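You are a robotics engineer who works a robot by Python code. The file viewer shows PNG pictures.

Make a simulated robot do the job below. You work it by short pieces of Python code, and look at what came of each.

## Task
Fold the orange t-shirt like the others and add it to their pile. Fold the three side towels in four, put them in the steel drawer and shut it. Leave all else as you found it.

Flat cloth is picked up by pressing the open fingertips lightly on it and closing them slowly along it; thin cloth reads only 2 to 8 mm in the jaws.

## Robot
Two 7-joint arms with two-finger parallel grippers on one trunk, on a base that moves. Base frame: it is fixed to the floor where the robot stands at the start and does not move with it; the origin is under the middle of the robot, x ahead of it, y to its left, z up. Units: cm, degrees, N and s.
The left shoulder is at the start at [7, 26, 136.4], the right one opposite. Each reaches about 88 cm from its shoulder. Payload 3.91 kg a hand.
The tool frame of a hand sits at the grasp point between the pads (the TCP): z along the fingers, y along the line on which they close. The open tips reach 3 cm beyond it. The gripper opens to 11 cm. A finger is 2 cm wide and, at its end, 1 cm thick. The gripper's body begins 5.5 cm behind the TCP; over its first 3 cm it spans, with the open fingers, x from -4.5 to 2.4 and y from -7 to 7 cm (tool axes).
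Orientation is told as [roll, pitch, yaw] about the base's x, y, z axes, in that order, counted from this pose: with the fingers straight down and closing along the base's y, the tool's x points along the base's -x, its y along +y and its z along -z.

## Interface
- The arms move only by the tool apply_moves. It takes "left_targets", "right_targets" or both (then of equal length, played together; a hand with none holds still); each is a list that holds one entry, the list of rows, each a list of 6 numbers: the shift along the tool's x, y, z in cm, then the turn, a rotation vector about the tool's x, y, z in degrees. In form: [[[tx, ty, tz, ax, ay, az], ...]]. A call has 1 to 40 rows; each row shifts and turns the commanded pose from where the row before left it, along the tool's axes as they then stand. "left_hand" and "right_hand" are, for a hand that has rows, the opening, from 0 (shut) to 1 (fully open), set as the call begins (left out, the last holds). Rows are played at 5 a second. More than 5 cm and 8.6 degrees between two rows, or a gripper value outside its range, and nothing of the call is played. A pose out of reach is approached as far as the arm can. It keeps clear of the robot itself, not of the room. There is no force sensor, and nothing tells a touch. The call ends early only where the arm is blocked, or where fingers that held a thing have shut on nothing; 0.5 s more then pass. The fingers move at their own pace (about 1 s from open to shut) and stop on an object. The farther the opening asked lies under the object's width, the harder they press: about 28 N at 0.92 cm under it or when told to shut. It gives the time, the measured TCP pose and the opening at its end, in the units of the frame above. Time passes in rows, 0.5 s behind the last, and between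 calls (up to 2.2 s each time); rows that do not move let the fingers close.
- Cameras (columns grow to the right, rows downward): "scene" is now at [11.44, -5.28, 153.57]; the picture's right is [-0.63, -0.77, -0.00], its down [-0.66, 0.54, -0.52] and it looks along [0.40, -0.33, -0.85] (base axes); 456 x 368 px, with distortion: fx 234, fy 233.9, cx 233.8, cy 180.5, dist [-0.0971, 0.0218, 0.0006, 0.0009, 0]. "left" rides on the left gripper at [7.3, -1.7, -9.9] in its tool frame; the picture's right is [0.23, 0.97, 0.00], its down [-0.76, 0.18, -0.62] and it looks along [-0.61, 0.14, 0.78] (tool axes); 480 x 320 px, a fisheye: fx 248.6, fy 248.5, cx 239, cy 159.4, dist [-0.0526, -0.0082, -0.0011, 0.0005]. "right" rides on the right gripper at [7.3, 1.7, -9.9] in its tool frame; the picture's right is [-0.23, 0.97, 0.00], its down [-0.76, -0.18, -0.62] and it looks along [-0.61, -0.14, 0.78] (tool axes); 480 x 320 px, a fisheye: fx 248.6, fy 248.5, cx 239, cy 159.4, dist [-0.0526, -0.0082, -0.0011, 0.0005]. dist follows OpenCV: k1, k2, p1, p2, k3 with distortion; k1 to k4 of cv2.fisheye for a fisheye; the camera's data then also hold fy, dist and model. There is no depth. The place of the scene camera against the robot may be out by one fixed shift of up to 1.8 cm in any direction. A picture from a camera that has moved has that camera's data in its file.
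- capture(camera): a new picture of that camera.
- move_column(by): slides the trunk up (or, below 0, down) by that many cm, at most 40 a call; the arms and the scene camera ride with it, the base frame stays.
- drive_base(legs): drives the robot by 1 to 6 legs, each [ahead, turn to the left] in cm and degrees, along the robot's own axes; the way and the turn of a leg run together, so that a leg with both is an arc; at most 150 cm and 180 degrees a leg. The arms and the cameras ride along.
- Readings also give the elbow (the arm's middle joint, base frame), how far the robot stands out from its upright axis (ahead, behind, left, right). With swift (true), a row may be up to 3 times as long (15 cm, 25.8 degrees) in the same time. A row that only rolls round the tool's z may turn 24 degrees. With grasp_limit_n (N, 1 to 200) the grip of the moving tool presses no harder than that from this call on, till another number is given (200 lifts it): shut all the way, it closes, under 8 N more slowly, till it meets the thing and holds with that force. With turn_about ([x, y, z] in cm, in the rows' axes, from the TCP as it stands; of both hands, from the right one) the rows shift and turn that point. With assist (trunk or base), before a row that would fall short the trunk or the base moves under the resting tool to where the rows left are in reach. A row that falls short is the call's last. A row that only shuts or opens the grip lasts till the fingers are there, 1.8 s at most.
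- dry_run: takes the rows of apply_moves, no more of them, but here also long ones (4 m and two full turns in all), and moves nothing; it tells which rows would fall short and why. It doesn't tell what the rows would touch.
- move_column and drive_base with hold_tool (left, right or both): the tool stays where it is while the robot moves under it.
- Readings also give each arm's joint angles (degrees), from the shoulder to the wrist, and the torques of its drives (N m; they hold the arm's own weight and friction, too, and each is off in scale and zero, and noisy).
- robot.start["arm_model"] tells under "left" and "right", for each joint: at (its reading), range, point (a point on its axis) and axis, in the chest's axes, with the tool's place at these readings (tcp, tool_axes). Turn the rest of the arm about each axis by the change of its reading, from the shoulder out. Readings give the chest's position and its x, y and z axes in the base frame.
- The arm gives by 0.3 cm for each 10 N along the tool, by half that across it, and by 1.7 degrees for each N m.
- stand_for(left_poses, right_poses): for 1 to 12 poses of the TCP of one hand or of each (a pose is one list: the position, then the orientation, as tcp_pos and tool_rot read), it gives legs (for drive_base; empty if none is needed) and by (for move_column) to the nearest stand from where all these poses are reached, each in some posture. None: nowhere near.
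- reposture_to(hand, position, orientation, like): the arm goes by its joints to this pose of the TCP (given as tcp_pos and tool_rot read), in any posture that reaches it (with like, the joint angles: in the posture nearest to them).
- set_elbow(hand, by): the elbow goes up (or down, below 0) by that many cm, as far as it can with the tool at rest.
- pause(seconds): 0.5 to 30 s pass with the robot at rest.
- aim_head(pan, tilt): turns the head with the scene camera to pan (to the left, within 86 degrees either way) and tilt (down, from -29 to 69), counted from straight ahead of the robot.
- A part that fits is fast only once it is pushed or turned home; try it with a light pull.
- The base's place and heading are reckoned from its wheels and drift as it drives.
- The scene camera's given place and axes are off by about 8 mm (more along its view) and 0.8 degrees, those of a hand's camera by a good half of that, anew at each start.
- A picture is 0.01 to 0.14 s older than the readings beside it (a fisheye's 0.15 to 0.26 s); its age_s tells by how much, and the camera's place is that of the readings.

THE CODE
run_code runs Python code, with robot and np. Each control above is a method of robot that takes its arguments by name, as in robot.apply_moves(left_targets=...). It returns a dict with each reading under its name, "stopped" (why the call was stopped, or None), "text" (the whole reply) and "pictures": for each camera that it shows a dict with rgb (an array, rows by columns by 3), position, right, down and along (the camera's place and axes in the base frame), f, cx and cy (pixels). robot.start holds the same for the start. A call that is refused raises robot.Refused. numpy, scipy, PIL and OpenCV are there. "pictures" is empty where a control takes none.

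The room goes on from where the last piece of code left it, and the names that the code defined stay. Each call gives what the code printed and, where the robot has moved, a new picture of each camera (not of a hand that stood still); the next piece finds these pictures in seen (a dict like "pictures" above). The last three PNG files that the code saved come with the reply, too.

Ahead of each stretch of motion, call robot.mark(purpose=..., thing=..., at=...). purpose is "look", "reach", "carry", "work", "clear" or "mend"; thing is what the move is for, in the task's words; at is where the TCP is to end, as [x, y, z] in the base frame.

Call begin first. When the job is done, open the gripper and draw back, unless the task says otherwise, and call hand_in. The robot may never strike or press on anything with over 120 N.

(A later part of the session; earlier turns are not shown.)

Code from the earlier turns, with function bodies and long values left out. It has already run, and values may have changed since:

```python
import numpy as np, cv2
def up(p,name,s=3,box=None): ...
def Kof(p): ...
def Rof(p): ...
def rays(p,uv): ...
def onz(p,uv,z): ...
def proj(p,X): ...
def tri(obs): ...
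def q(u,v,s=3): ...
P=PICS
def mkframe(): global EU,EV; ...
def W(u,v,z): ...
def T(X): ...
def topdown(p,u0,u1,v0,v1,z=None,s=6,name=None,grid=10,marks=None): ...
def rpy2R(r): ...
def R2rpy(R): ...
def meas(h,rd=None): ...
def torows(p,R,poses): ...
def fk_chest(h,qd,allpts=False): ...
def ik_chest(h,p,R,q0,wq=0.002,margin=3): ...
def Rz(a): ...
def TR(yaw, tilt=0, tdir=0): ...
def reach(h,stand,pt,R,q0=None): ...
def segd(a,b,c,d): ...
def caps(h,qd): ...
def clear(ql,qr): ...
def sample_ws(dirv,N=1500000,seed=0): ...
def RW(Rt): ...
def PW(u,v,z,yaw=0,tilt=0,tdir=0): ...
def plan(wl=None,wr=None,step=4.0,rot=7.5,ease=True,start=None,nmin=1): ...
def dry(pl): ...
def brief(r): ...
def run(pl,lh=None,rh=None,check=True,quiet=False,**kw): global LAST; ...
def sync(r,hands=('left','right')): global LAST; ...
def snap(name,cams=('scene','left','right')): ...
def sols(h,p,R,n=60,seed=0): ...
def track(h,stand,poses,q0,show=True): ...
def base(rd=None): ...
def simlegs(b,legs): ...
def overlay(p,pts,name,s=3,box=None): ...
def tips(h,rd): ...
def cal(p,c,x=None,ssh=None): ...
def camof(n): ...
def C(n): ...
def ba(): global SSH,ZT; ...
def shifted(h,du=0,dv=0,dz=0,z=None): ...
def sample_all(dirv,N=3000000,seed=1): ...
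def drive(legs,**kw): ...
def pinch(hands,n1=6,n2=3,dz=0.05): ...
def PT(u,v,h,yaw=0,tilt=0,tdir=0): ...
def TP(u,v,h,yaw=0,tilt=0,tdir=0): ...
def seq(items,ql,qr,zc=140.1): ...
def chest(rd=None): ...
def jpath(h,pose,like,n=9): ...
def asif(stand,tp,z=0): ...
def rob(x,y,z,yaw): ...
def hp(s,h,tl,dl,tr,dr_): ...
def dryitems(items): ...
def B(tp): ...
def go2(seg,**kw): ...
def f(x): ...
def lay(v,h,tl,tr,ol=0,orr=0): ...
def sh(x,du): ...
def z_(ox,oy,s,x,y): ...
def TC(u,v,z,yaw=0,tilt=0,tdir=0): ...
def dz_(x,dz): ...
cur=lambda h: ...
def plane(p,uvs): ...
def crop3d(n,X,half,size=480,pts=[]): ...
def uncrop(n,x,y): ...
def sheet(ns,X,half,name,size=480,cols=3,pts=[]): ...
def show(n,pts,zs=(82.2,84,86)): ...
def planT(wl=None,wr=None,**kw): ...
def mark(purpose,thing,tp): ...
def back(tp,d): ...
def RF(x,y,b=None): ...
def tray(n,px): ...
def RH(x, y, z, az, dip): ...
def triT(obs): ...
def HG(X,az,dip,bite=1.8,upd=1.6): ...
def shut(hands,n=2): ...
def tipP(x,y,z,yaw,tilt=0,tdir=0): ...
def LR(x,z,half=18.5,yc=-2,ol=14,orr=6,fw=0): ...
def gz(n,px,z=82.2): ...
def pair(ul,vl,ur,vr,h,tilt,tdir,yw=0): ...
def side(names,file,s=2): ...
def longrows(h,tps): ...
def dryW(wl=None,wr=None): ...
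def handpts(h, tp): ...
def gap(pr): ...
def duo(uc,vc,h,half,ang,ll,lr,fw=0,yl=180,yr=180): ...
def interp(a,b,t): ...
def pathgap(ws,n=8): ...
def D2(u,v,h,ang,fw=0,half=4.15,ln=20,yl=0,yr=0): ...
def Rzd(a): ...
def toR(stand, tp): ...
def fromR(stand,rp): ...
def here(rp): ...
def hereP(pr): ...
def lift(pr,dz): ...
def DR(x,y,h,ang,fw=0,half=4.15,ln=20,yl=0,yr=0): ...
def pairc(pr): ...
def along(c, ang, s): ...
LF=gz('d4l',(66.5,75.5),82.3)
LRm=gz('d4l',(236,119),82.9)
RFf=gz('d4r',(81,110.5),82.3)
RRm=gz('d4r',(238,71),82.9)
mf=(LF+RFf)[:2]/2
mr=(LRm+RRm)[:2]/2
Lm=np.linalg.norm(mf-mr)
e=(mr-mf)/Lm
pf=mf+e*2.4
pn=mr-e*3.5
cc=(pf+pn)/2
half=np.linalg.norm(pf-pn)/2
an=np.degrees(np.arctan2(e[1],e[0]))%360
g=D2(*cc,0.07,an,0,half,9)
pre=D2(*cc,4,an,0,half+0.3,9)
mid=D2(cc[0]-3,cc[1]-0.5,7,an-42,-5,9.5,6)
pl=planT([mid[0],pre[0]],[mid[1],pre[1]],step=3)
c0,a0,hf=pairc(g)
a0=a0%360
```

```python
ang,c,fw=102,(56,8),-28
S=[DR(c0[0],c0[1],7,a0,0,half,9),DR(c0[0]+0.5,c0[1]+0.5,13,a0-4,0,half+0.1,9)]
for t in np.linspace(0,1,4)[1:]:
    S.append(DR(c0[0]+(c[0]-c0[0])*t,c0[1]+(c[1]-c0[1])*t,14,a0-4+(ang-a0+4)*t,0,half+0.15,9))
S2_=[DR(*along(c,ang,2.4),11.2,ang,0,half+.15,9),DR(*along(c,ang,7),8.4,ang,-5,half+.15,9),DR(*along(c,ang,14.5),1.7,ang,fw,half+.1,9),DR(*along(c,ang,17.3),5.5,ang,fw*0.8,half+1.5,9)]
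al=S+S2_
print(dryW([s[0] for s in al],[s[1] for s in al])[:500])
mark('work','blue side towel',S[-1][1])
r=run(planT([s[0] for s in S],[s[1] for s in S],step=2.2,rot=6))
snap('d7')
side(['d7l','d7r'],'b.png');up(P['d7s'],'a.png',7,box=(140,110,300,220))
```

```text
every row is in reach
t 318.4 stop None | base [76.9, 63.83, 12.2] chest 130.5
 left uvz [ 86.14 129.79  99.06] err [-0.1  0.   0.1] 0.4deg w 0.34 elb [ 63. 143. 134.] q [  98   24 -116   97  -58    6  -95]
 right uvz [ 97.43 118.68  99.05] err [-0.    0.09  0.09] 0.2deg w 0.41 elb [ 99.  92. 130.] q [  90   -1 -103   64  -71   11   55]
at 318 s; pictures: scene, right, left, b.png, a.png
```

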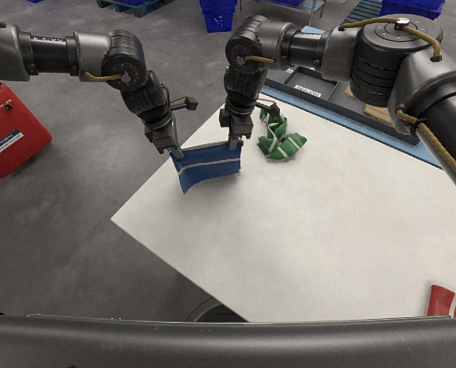

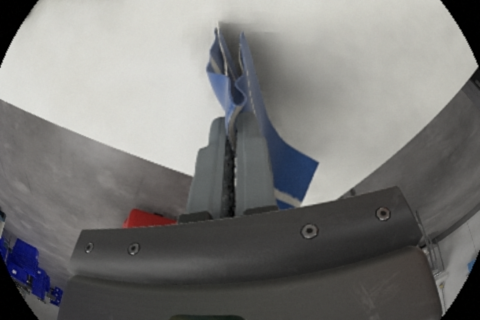

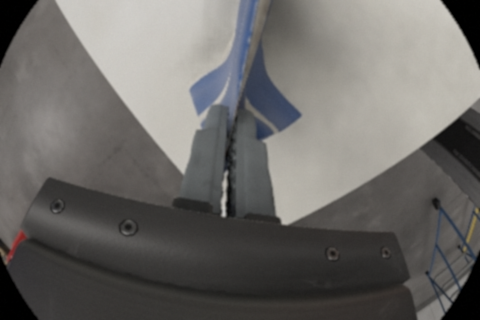

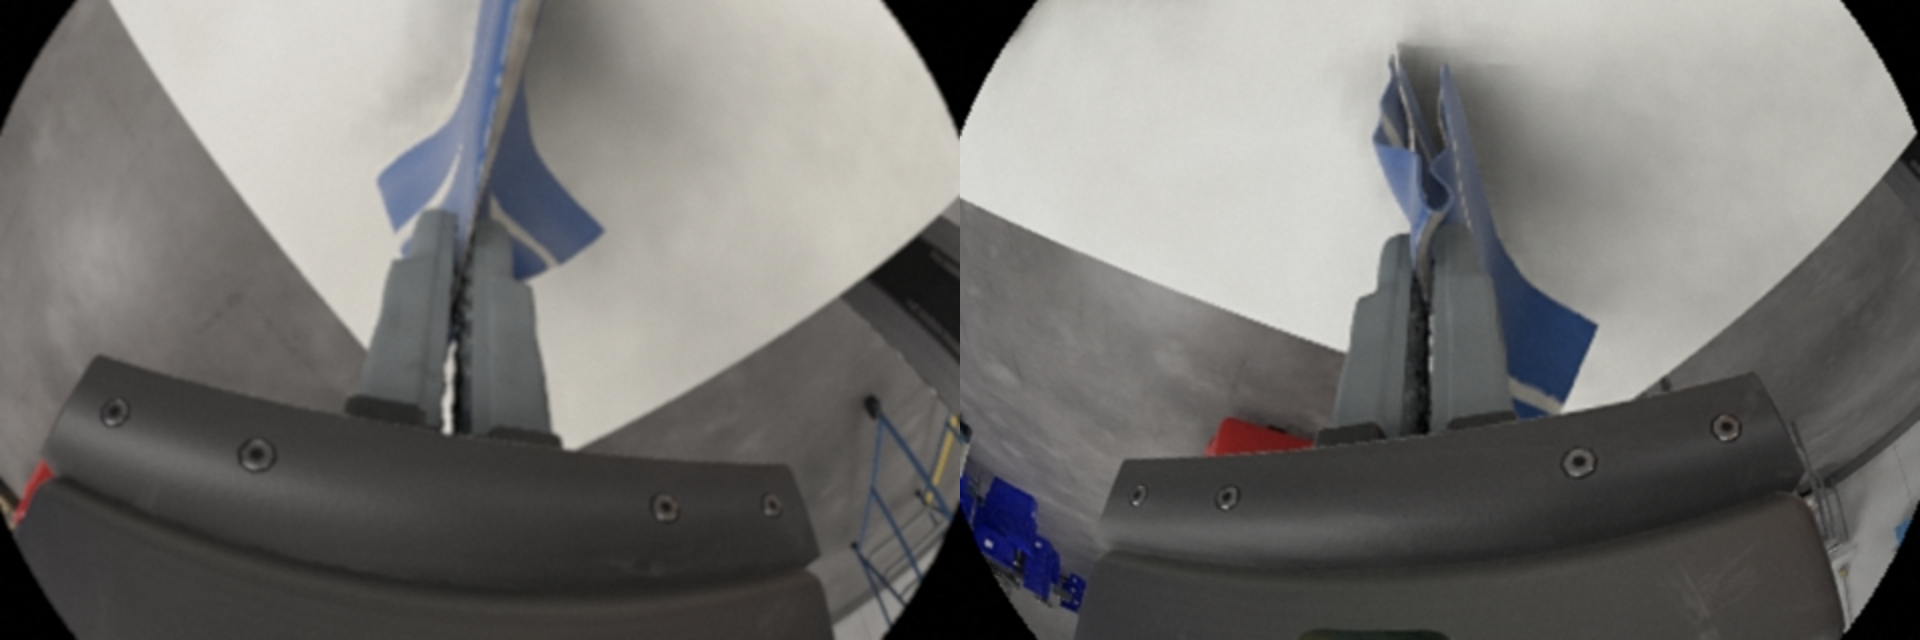

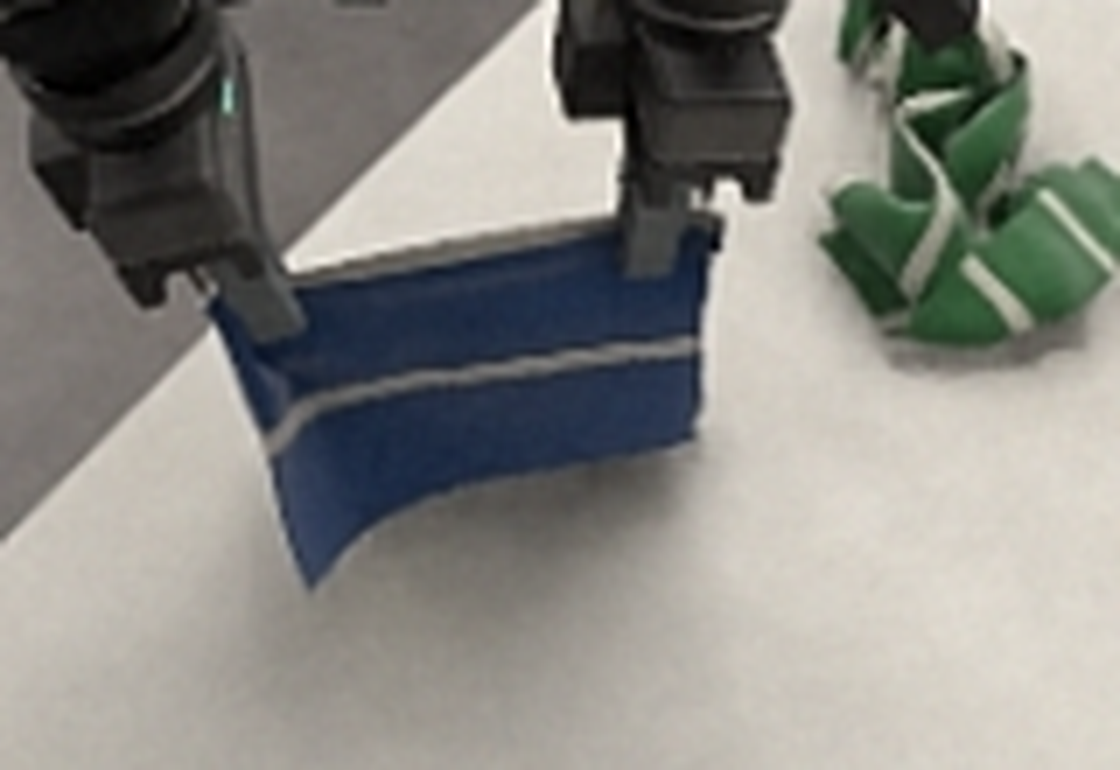

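```python
o,d=tray('d7s',(140+312/7,110+592/7));X,res=triT([('d7s',(140+312/7,110+592/7)),('d7l',(302,116)),('d7r',(318.5,163))]);print(X.round(1),res)
X2,res=triT([('d7s',(140+695/7,110+440/7)),('d7r',(242,33))]);print(X2.round(1),res)
for end,fw in ((21,-20),(20,-22),(19,-25)):
    S2_=[DR(*along(c,ang,2.4),11.0,ang,0,half+.15,9),DR(*along(c,ang,end-9.5),9.8,ang,-3,half+.15,9),DR(*along(c,ang,end-5.5),7.2,ang,-10,half+.15,9),DR(*along(c,ang,end),1.7,ang,fw,half+.1,9),DR(*along(c,ang,end+2.5),5.5,ang,fw*0.6,half+1.5,9)]
    print(end,fw,dryW([s[0] for s in S2_],[s[1] for s in S2_])[:500],[p[0].round(0) for p in S2_[3]])
```

```text
[ 80.5 124.7  86.8] [0.7  0.44 0.29]
[ 97.5 116.2  84.1] [0.59 0.59]
21 -20 every row is in reach [array([ 71., 114.,  86.]), array([ 82., 103.,  86.])]
20 -22 every row is in reach [array([ 71., 115.,  86.]), array([ 82., 104.,  86.])]
19 -25 every row is in reach [array([ 72., 115.,  86.]), array([ 83., 104.,  86.])]
at 319 s; pictures: scene
```

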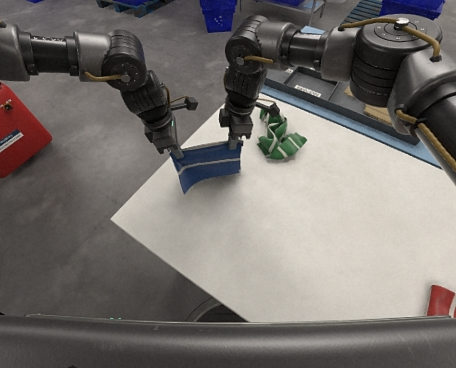

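```python
A_=[DR(*along(c,ang,0.3),13.2,ang,-32,half+.15,9),DR(*along(c,ang,3),10.4,ang,-38,half+.15,9),DR(*along(c,ang,9),8.8,ang,-38,half+.15,9)]
B_=[DR(*along(c,ang,13),6,ang,-33,half+.15,9),DR(*along(c,ang,18),1.7,ang,-27,half+.1,9),DR(*along(c,ang,20.5),5.5,ang,-15,half+1.5,9)]
print(dryW([s[0] for s in A_+B_],[s[1] for s in A_+B_])[:500])
mark('work','blue side towel',A_[-1][1])
r=run(planT([s[0] for s in A_],[s[1] for s in A_],step=1.6,rot=6))
snap('d8')
side(['d8l','d8r'],'b.png');up(P['d8s'],'a.png',7,box=(120,130,280,250))
```

```text
every row is in reach
t 322.6 stop None | base [76.9, 63.83, 12.2] chest 130.4
 left uvz [ 78.52 122.1   93.17] err [-0.06 -0.03  0.04] 0.1deg w 0.31 elb [ 76. 128. 130.] q [  94   -6 -142  129  -77  -57  -26]
 right uvz [ 89.79 110.98  93.18] err [0.02 0.04 0.05] 0.1deg w 0.41 elb [102.  85. 122.] q [  79   11 -111  115  -58  -56   78]
at 323 s; pictures: scene, right, left, b.png, a.png
```

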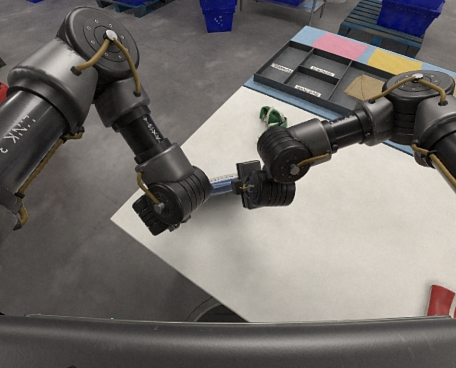

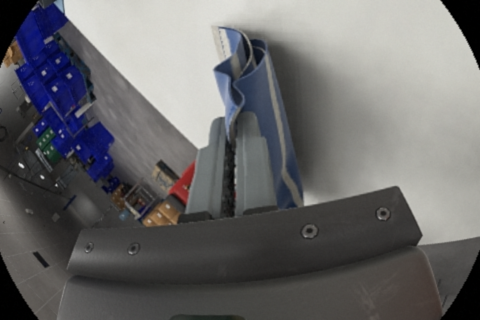

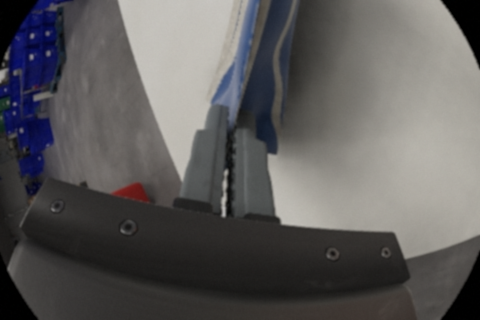

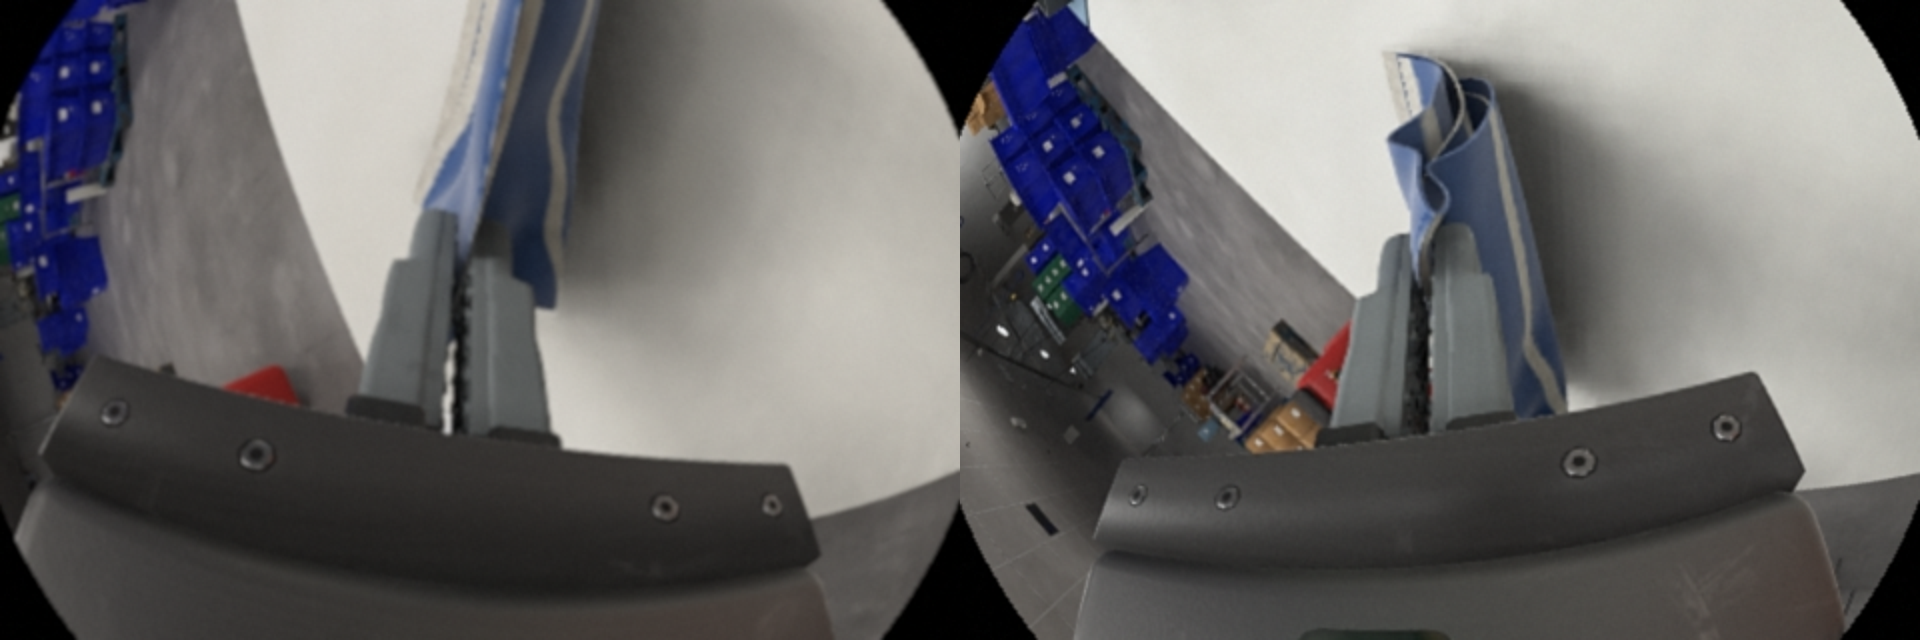

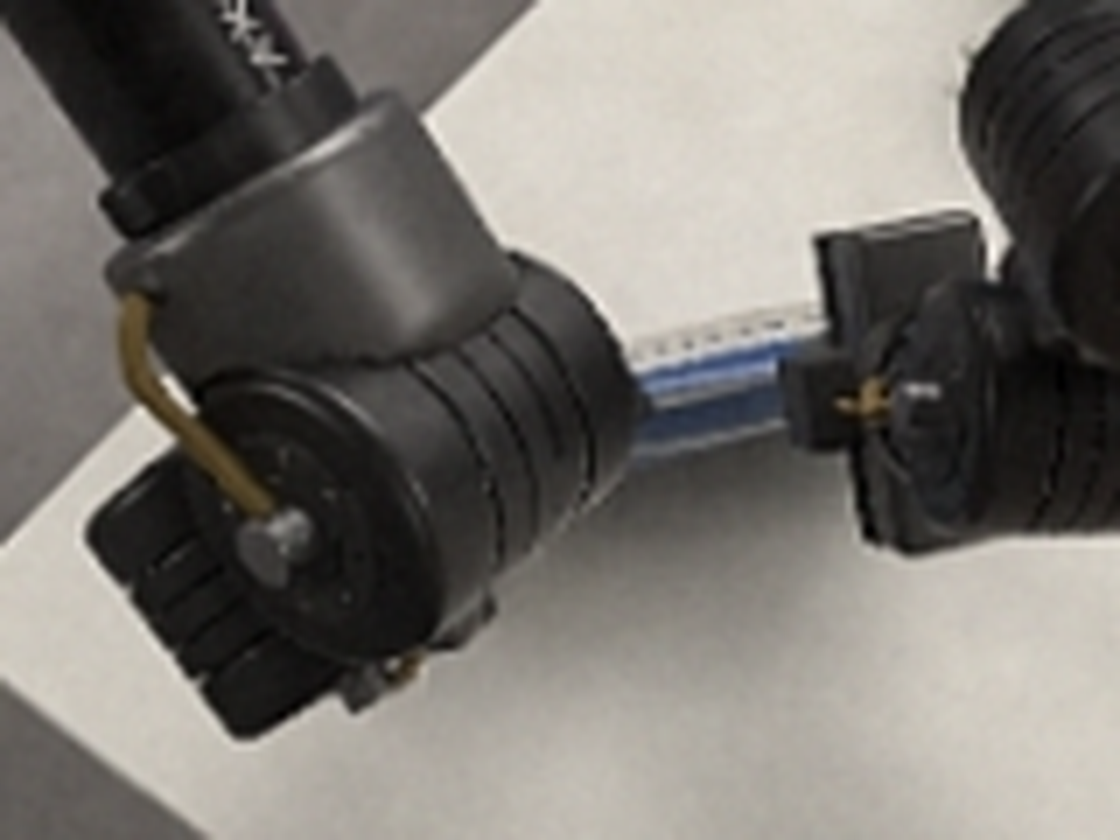

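```python
mark('work','blue side towel',B_[1][1])
r=run(planT([s[0] for s in B_[:2]],[s[1] for s in B_[:2]],step=1.6,rot=6))
E=DR(*along(c,ang,21),6,ang,-17,half+2,9)
mark('clear','blue side towel',E[1])
r=run(planT([cur('left'),E[0]],[cur('right'),E[1]],step=1.5),lh=2.4,rh=2.4)
snap('d9')
side(['d9l','d9r'],'b.png');up(P['d9s'],'a.png',3)
```

```text
t 324.9 stop None | base [76.9, 63.83, 12.2] chest 130.5
 left uvz [ 72.57 116.05  86.4 ] err [-0.02 -0.02  0.06] 0.2deg w 0.31 elb [ 76. 125. 123.] q [  82   -9 -143  127  -76  -58  -23]
 right uvz [ 83.73 105.04  86.35] err [0.02 0.09 0.01] 0.3deg w 0.41 elb [101.  85. 117.] q [  72    9 -116  117  -61  -56   85]
t 326.3 stop None | base [76.9, 63.83, 12.2] chest 130.5
 left uvz [ 69.4  115.57  90.91] err [-0.06 -0.06  0.08] 0.1deg w 2.41 elb [ 74. 130. 128.] q [  89   -1 -136  139  -68  -50  -31]
 right uvz [ 83.3  101.83  90.85] err [0.03 0.01 0.02] 0.3deg w 2.41 elb [102.  85. 122.] q [  79   11 -112  126  -70  -41   97]
at 326 s; pictures: scene, right, left, b.png, a.png
```

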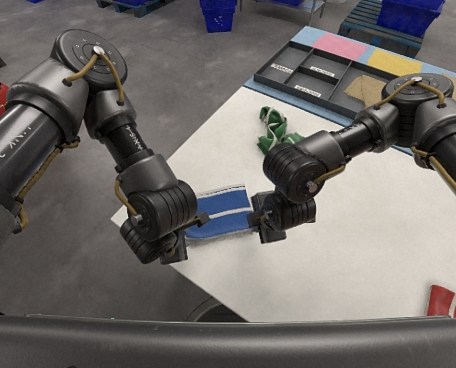

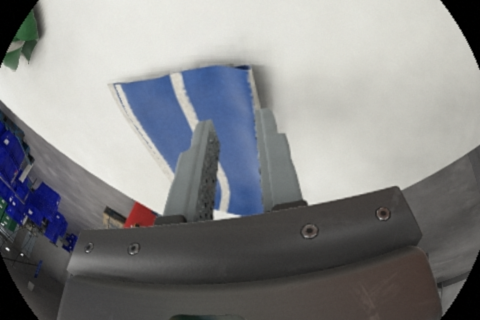

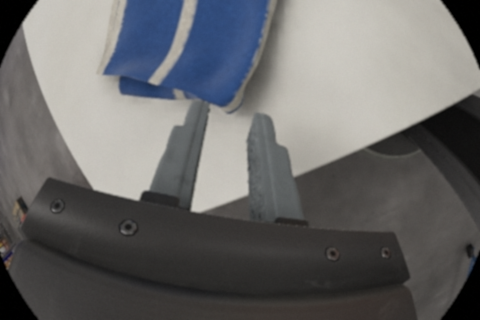

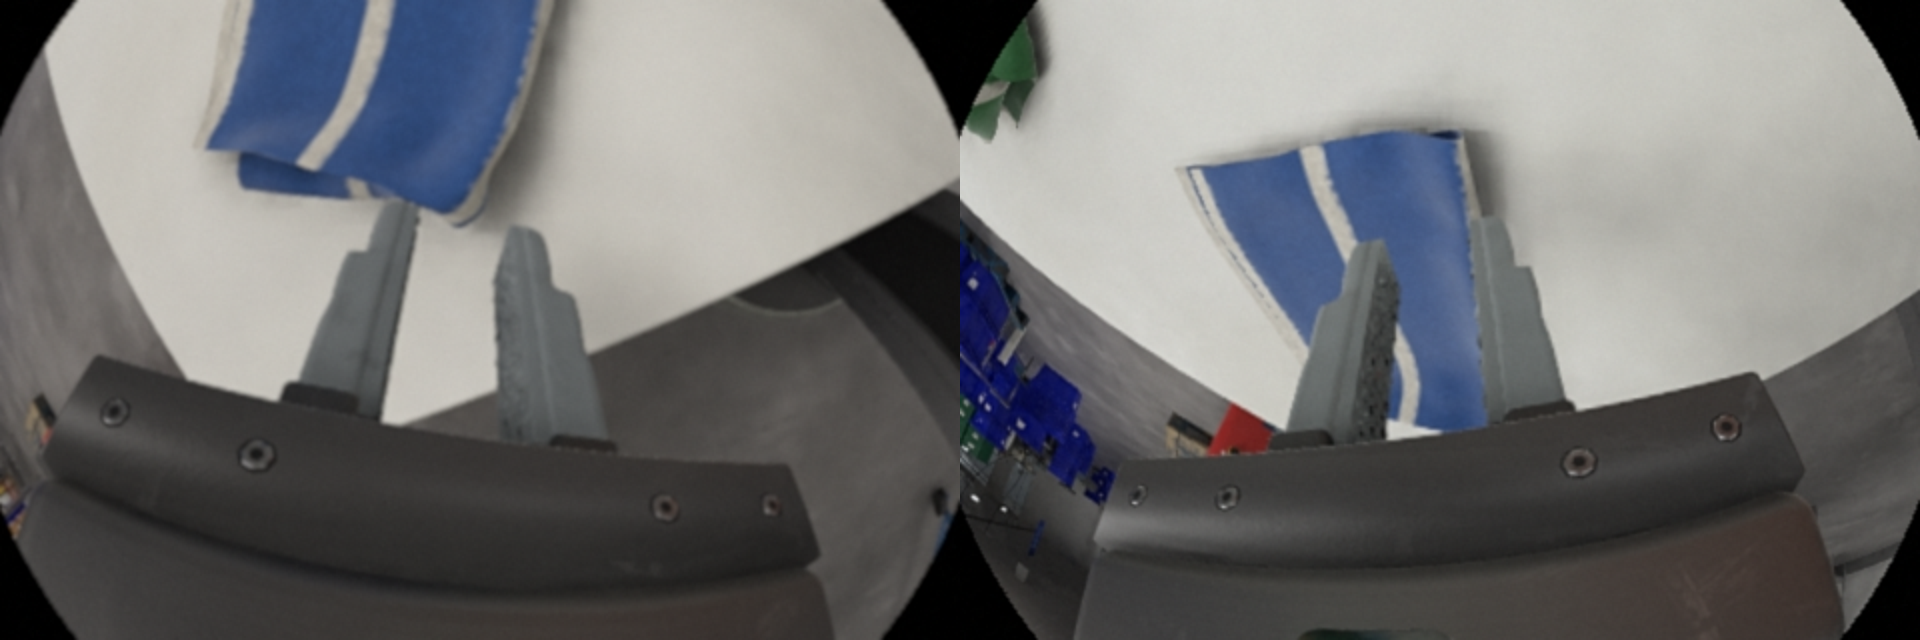

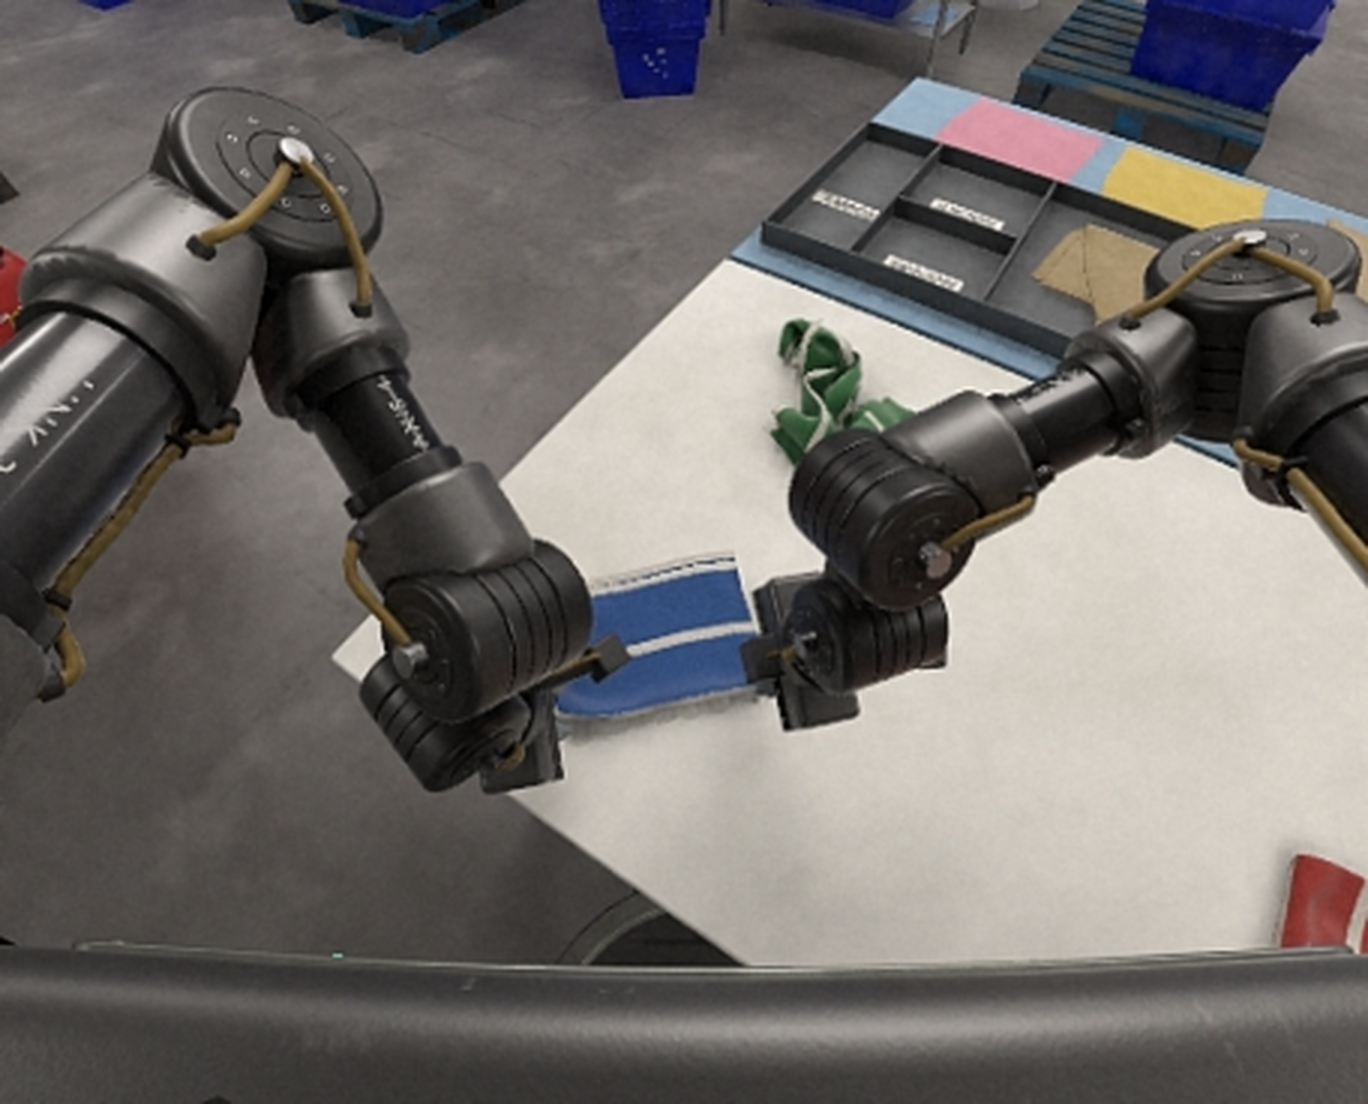

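```python
sheet(['d1r','d3r','d6s','d4r','d2r','Ms'],W(118,113,83),15,'a.png',size=600,cols=3)
for n in ['d1r','d3r','d6s','d4r','d2r','Ms']: print(n,T(np.array(C(n)['position'])).round(1))
topdown(C('d3r'),104,134,98,128,s=30,name='b.png',grid=2,z=82.2)
topdown(C('d6s'),104,134,98,128,s=30,name='c.png',grid=2,z=82.2)
```

```text
d1r [ 87.5  99.5 108.6]
d3r [101.3  96.9 116.4]
d6s [ 60.8  93.5 146.6]
d4r [75.  90.7 98.7]
d2r [ 85.9 100.9  94.8]
Ms [ 53.4  45.  158.7]
at 326 s; pictures: a.png, b.png, c.png
```

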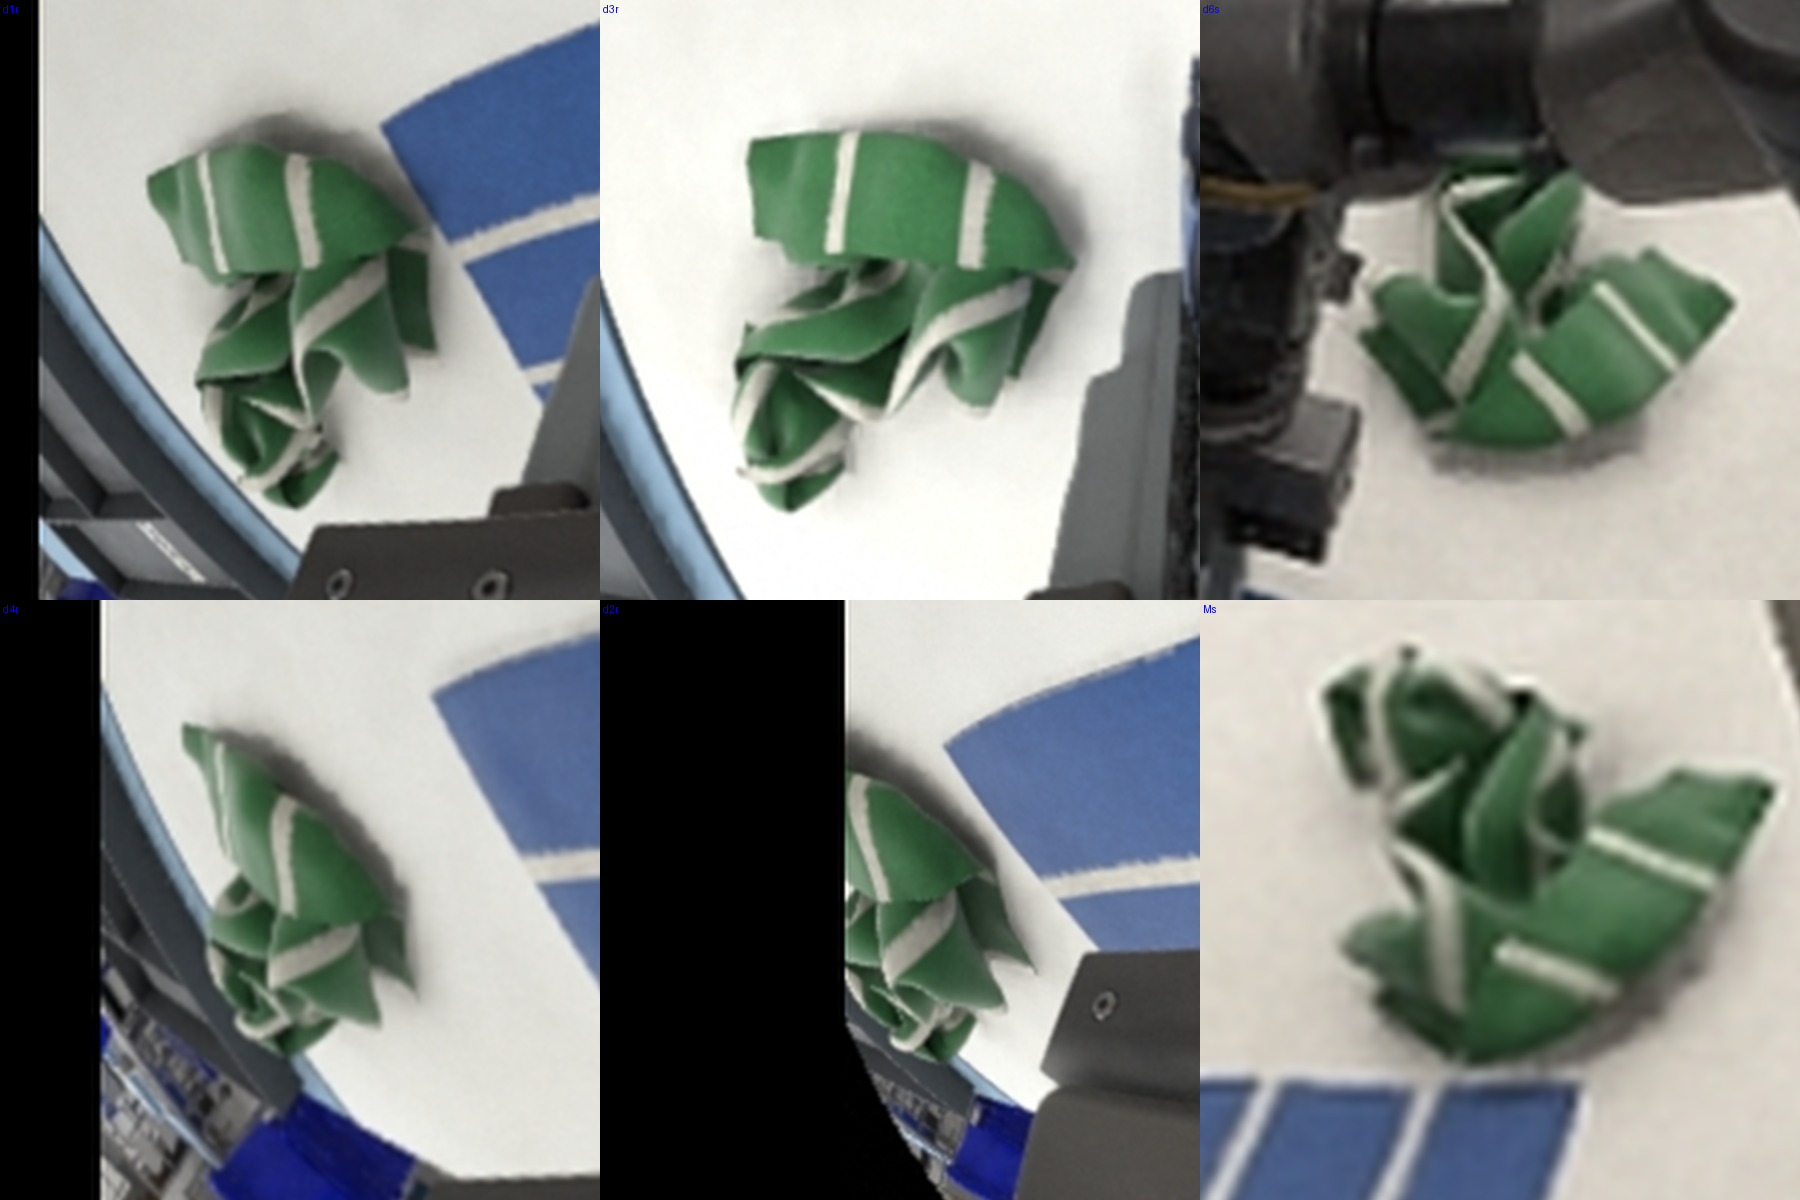

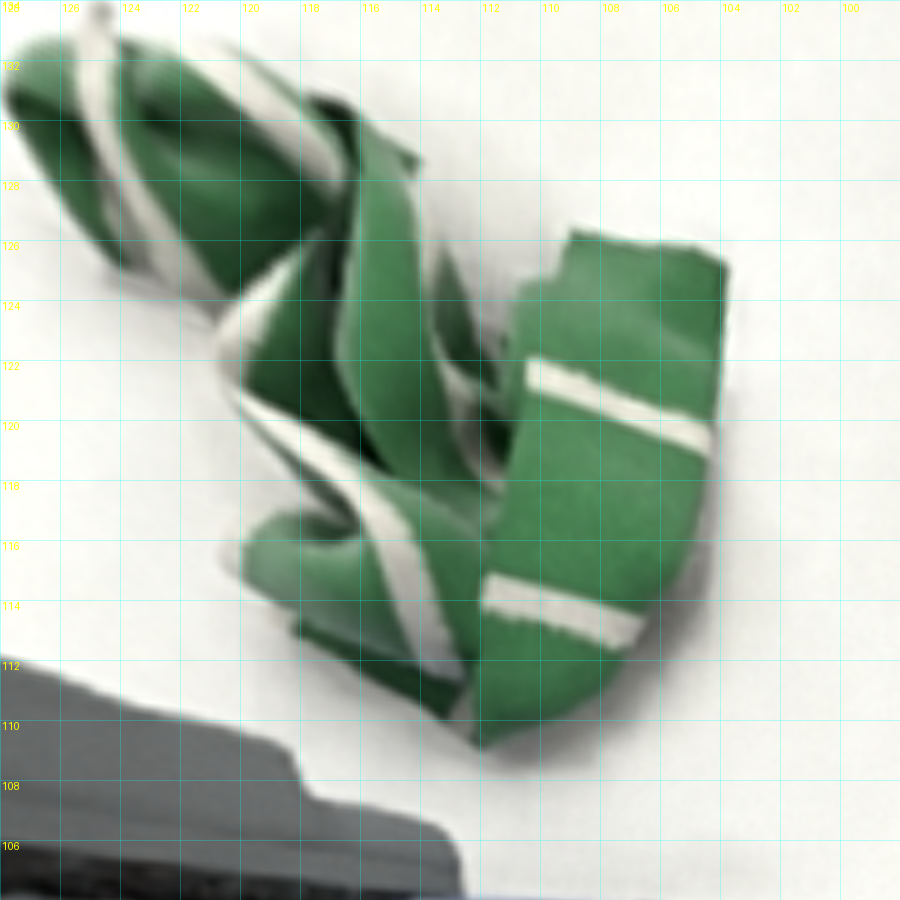

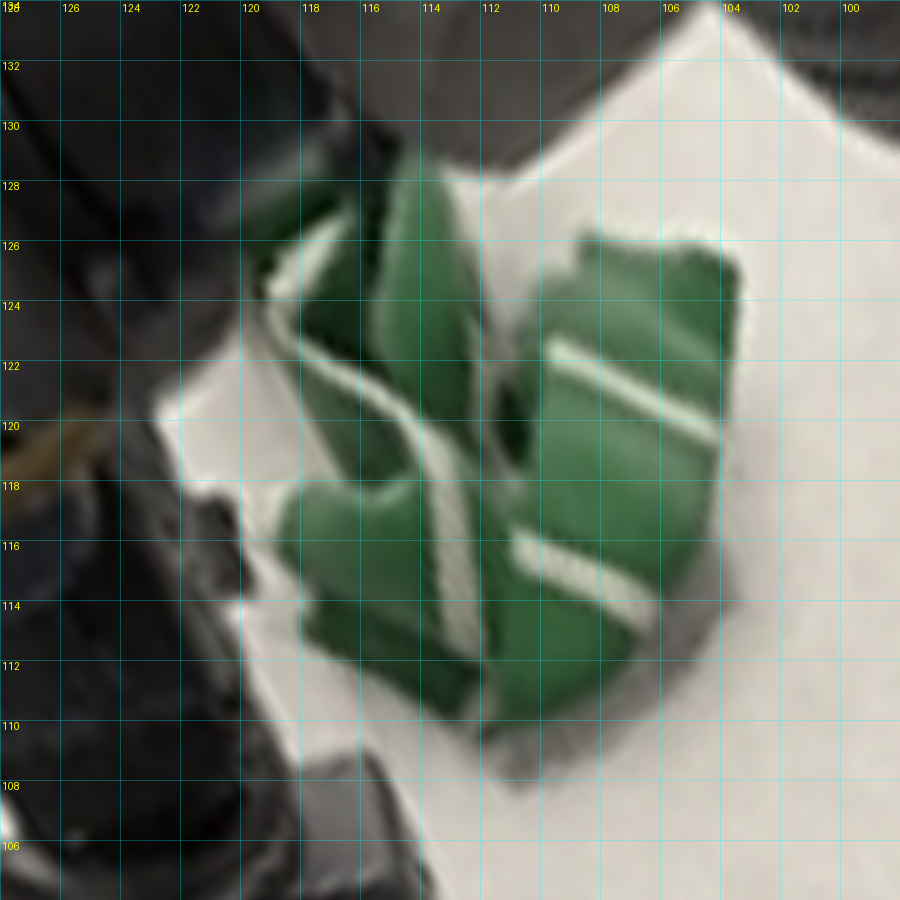

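```python
cells={'d1r':(0,0),'d3r':(600,0),'d6s':(1200,0),'d4r':(0,600),'d2r':(600,600),'Ms':(1200,600)}
def tc(obs): 
    X,res=triT([(n,tuple(np.ravel(uncrop(n,x-cells[n][0],y-cells[n][1])))) for n,(x,y) in obs]); return X.round(1),res
print('A green end',tc([('d1r',(437,350)),('d3r',(1018,378)),('d6s',(1358,332)),('d4r',(415,988)),('d2r',(1034,965))]))
print('lobe tip',tc([('d1r',(408,393)),('d3r',(990,405)),('d4r',(380,1024)),('d2r',(1005,1006))]))
print('stripe1 edge',tc([('d1r',(428,244)),('d3r',(1064,278)),('d6s',(1428,428)),('d4r',(400,920)),('d2r',(997,880))]))
print('stripe2 edge',tc([('d1r',(311,266)),('d3r',(970,269)),('d6s',(1518,362)),('d4r',(290,915)),('d2r',(883,900)),('Ms',(1500,948))]))
print('stripe3 edge',tc([('d1r',(223,274)),('d3r',(835,252)),('d6s',(1597,288)),('Ms',(1592,833))]))
print('B',tc([('d1r',(184,261)),('d3r',(756,236)),('d6s',(1650,248)),('Ms',(1675,772))]))
print('bulge',tc([('d1r',(213,285)),('d3r',(795,261)),('d6s',(1610,262))]))
print('fold end',tc([('d1r',(148,178)),('d3r',(752,139)),('d6s',(1736,300)),('d4r',(184,725)),('Ms',(1776,788))]))
print('stripe3 fold',tc([('d1r',(204,153)),('d3r',(851,131)),('d6s',(1675,368)),('Ms',(1716,886))]))
up(P['d3r'],'a.png',12,box=(85,60,205,170))
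up(P['d2r'],'b.png',14,box=(0,155,80,275))
```

```text
A green end (array([112.9, 118.4,  81.9]), array([0.08, 0.02, 0.41, 0.01, 0.36]))
lobe tip (array([113.9, 118.7,  84.3]), array([0.1 , 0.2 , 0.07, 0.09]))
stripe1 edge (array([109.5, 112.8,  82.2]), array([0.08, 0.16, 0.47, 0.25, 0.37]))
stripe2 edge (array([113.1, 110.2,  85.5]), array([0.1 , 0.27, 0.45, 0.33, 0.19, 0.52]))
stripe3 edge (array([120.5, 109.4,  84.1]), array([0.27, 0.31, 0.31, 0.32]))
B (array([126.8, 108.9,  81.5]), array([0.14, 0.29, 0.24, 0.17]))
bulge (array([123. , 109.9,  83.5]), array([0.32, 0.22, 0.46]))
fold end (array([125.5, 103.7,  81.8]), array([0.16, 0.19, 0.25, 0.3 , 0.32]))
stripe3 fold (array([119.5, 104.2,  82. ]), array([0.1 , 0.23, 0.15, 0.16]))
at 326 s; pictures: a.png, b.png
```

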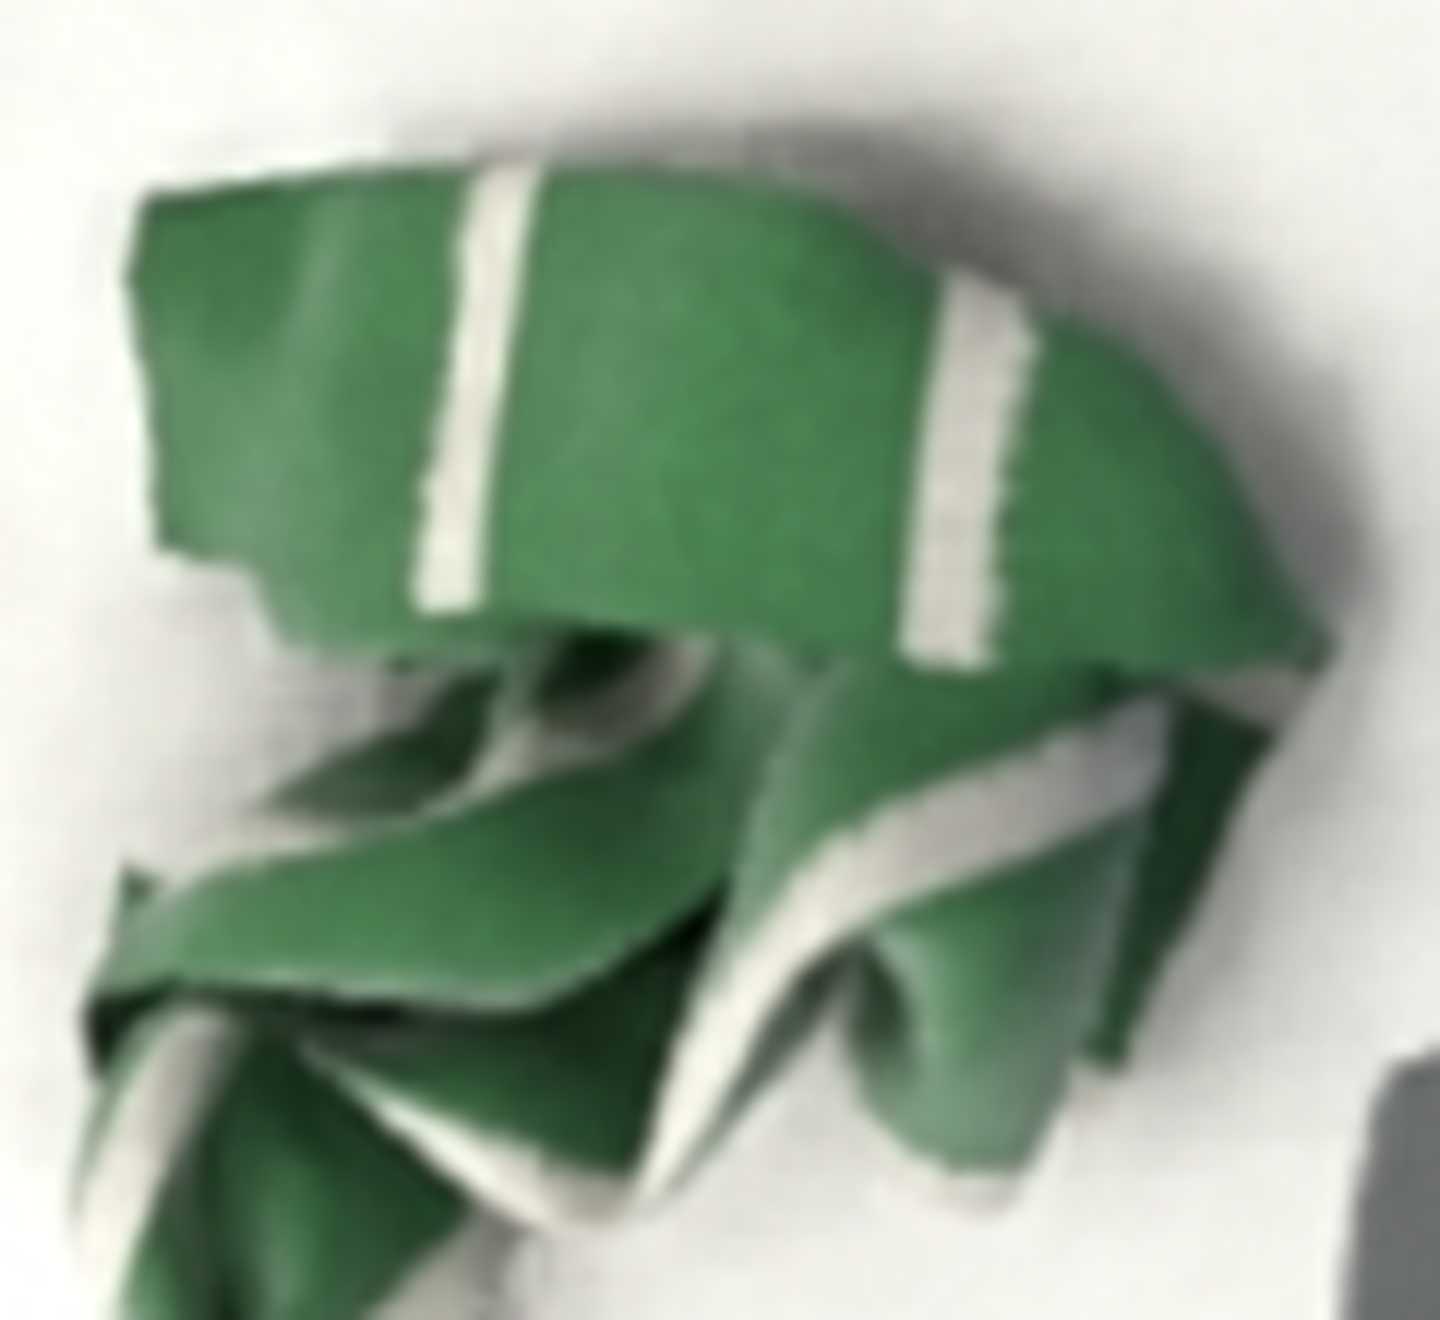

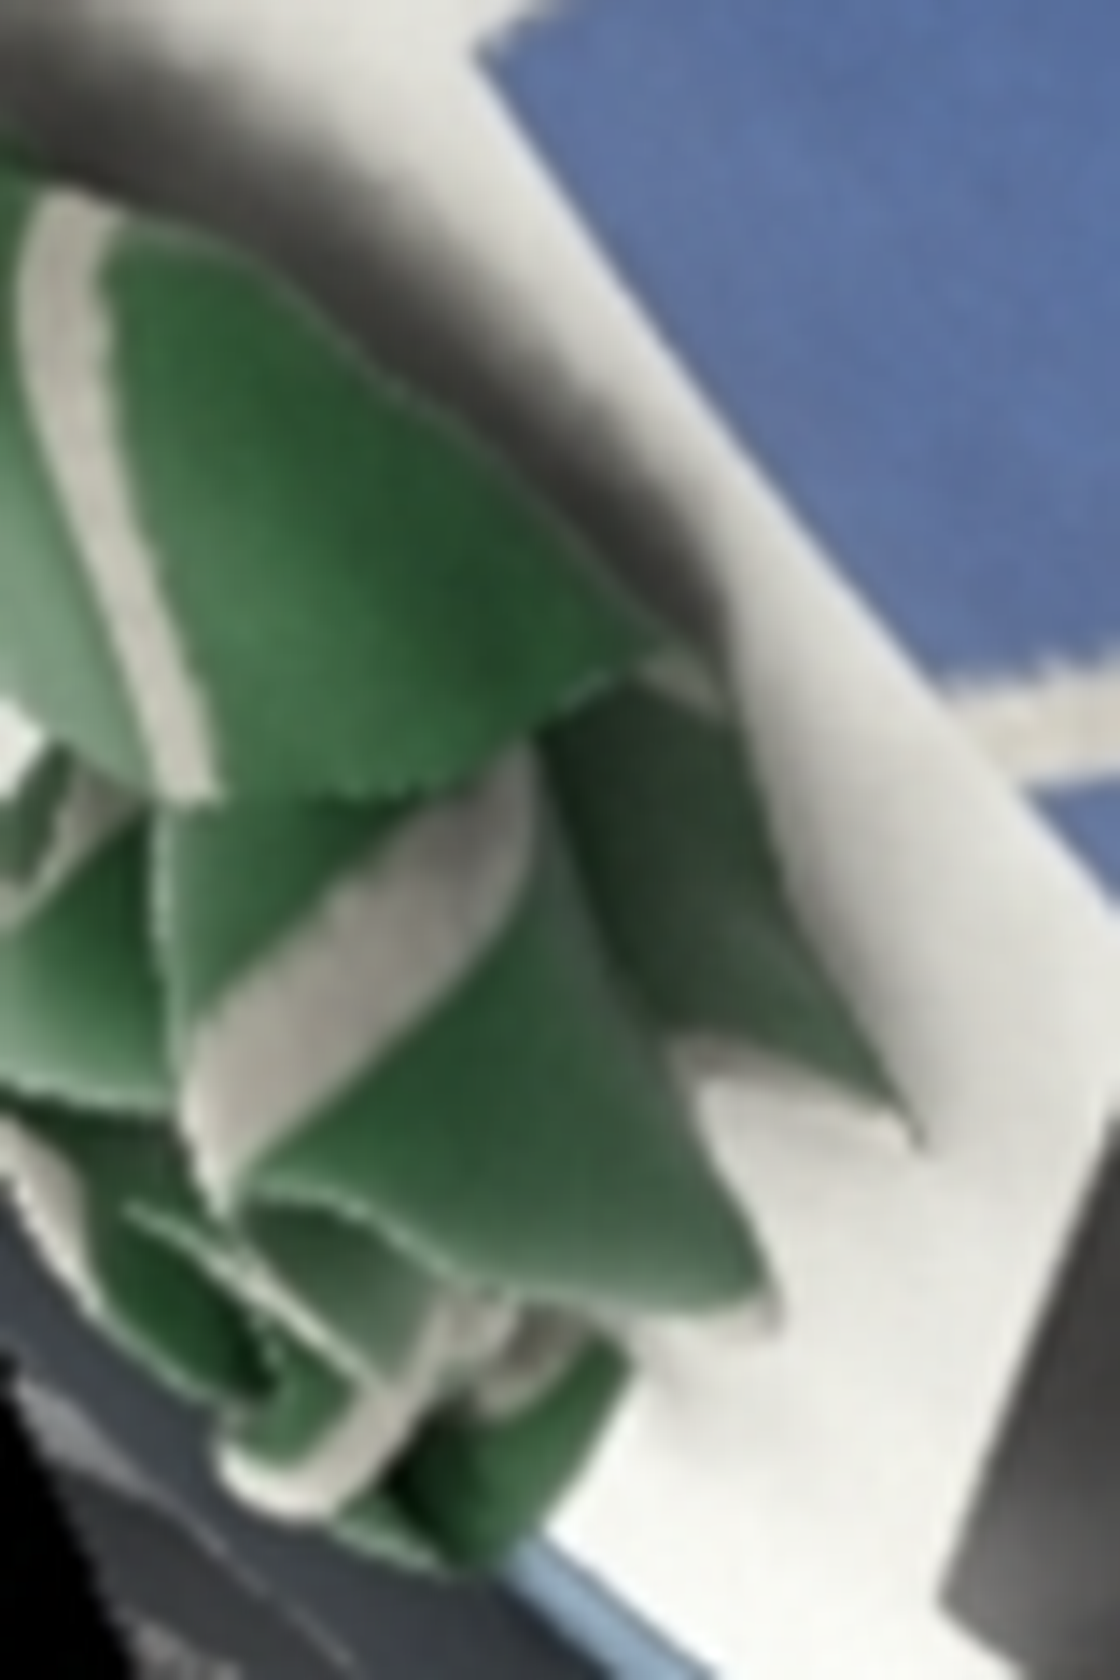

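```python
S3=simlegs(base(),[[13,-33]])[-1];print(S3)
gB=TP(124,106.6,0,168)
gR=toR(S3,gB);print(gR[0])
wl=[here((gR[0]+np.array([-4,0,12]),gR[1])),here(gR),here((gR[0]+np.array([-6,-6,30]),gR[1]))]
wr=[here(TP(44,-24,18,150))]*3
print(dryW(wl,wr))
```

```text
[61.52 90.62  0.  ]
[62.48 15.98 85.  ]
every row is in reach
at 326 s; pictures: scene
```

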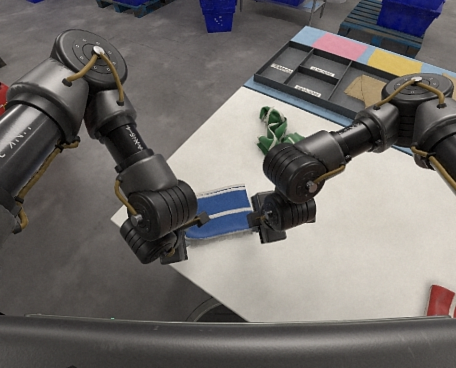

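```python
robot.mark(purpose='reach',thing='green side towel',at=[float(x) for x in W(124,106.6,85)])
r=run(planT([here((gR[0]+np.array([-1,0,10]),gR[1]))],[here(TP(46,-24,22,185,15,70))],step=3.5),lh=3.2,rh=5.0)
r=drive([[13,-33]])
snap('e1')
up(P['e1s'],'a.png',3);up(P['e1l'],'b.png',3);topdown(C('e1l'),116,132,98,116,s=50,name='c.png',grid=1,z=82.3)
```

```text
t 329.4 stop None | base [76.9, 63.83, 12.2] chest 130.5
 left uvz [ 92.04 133.86  95.05] err [-0.04 -0.01  0.05] 0.1deg w 3.20 elb [ 70. 136. 131.] q [  93   10 -120   67  -64   14  -43]
 right uvz [100.98  91.22 107.  ] err [-0.07  0.08  0.1 ] 0.4deg w 5.00 elb [106.  61. 136.] q [ 102   48 -103  124  -67    3  -19]
t 331.9 stop None | base [89.99, 62.55, -19.9] chest 130.5
 left uvz [123.22 107.35  95.08] err [0. 0. 0.] 0.0deg w 3.20 elb [106. 121. 131.] q [  93   11 -120   67  -64   13  -43]
 right uvz [107.98  66.52 106.97] err [0. 0. 0.] 0.0deg w 5.00 elb [ 96.  39. 136.] q [ 102   48 -103  124  -67    3  -18]
base [61.91 90.43  0.9 ]
at 332 s; pictures: scene, right, left, a.png, b.png, c.png
```

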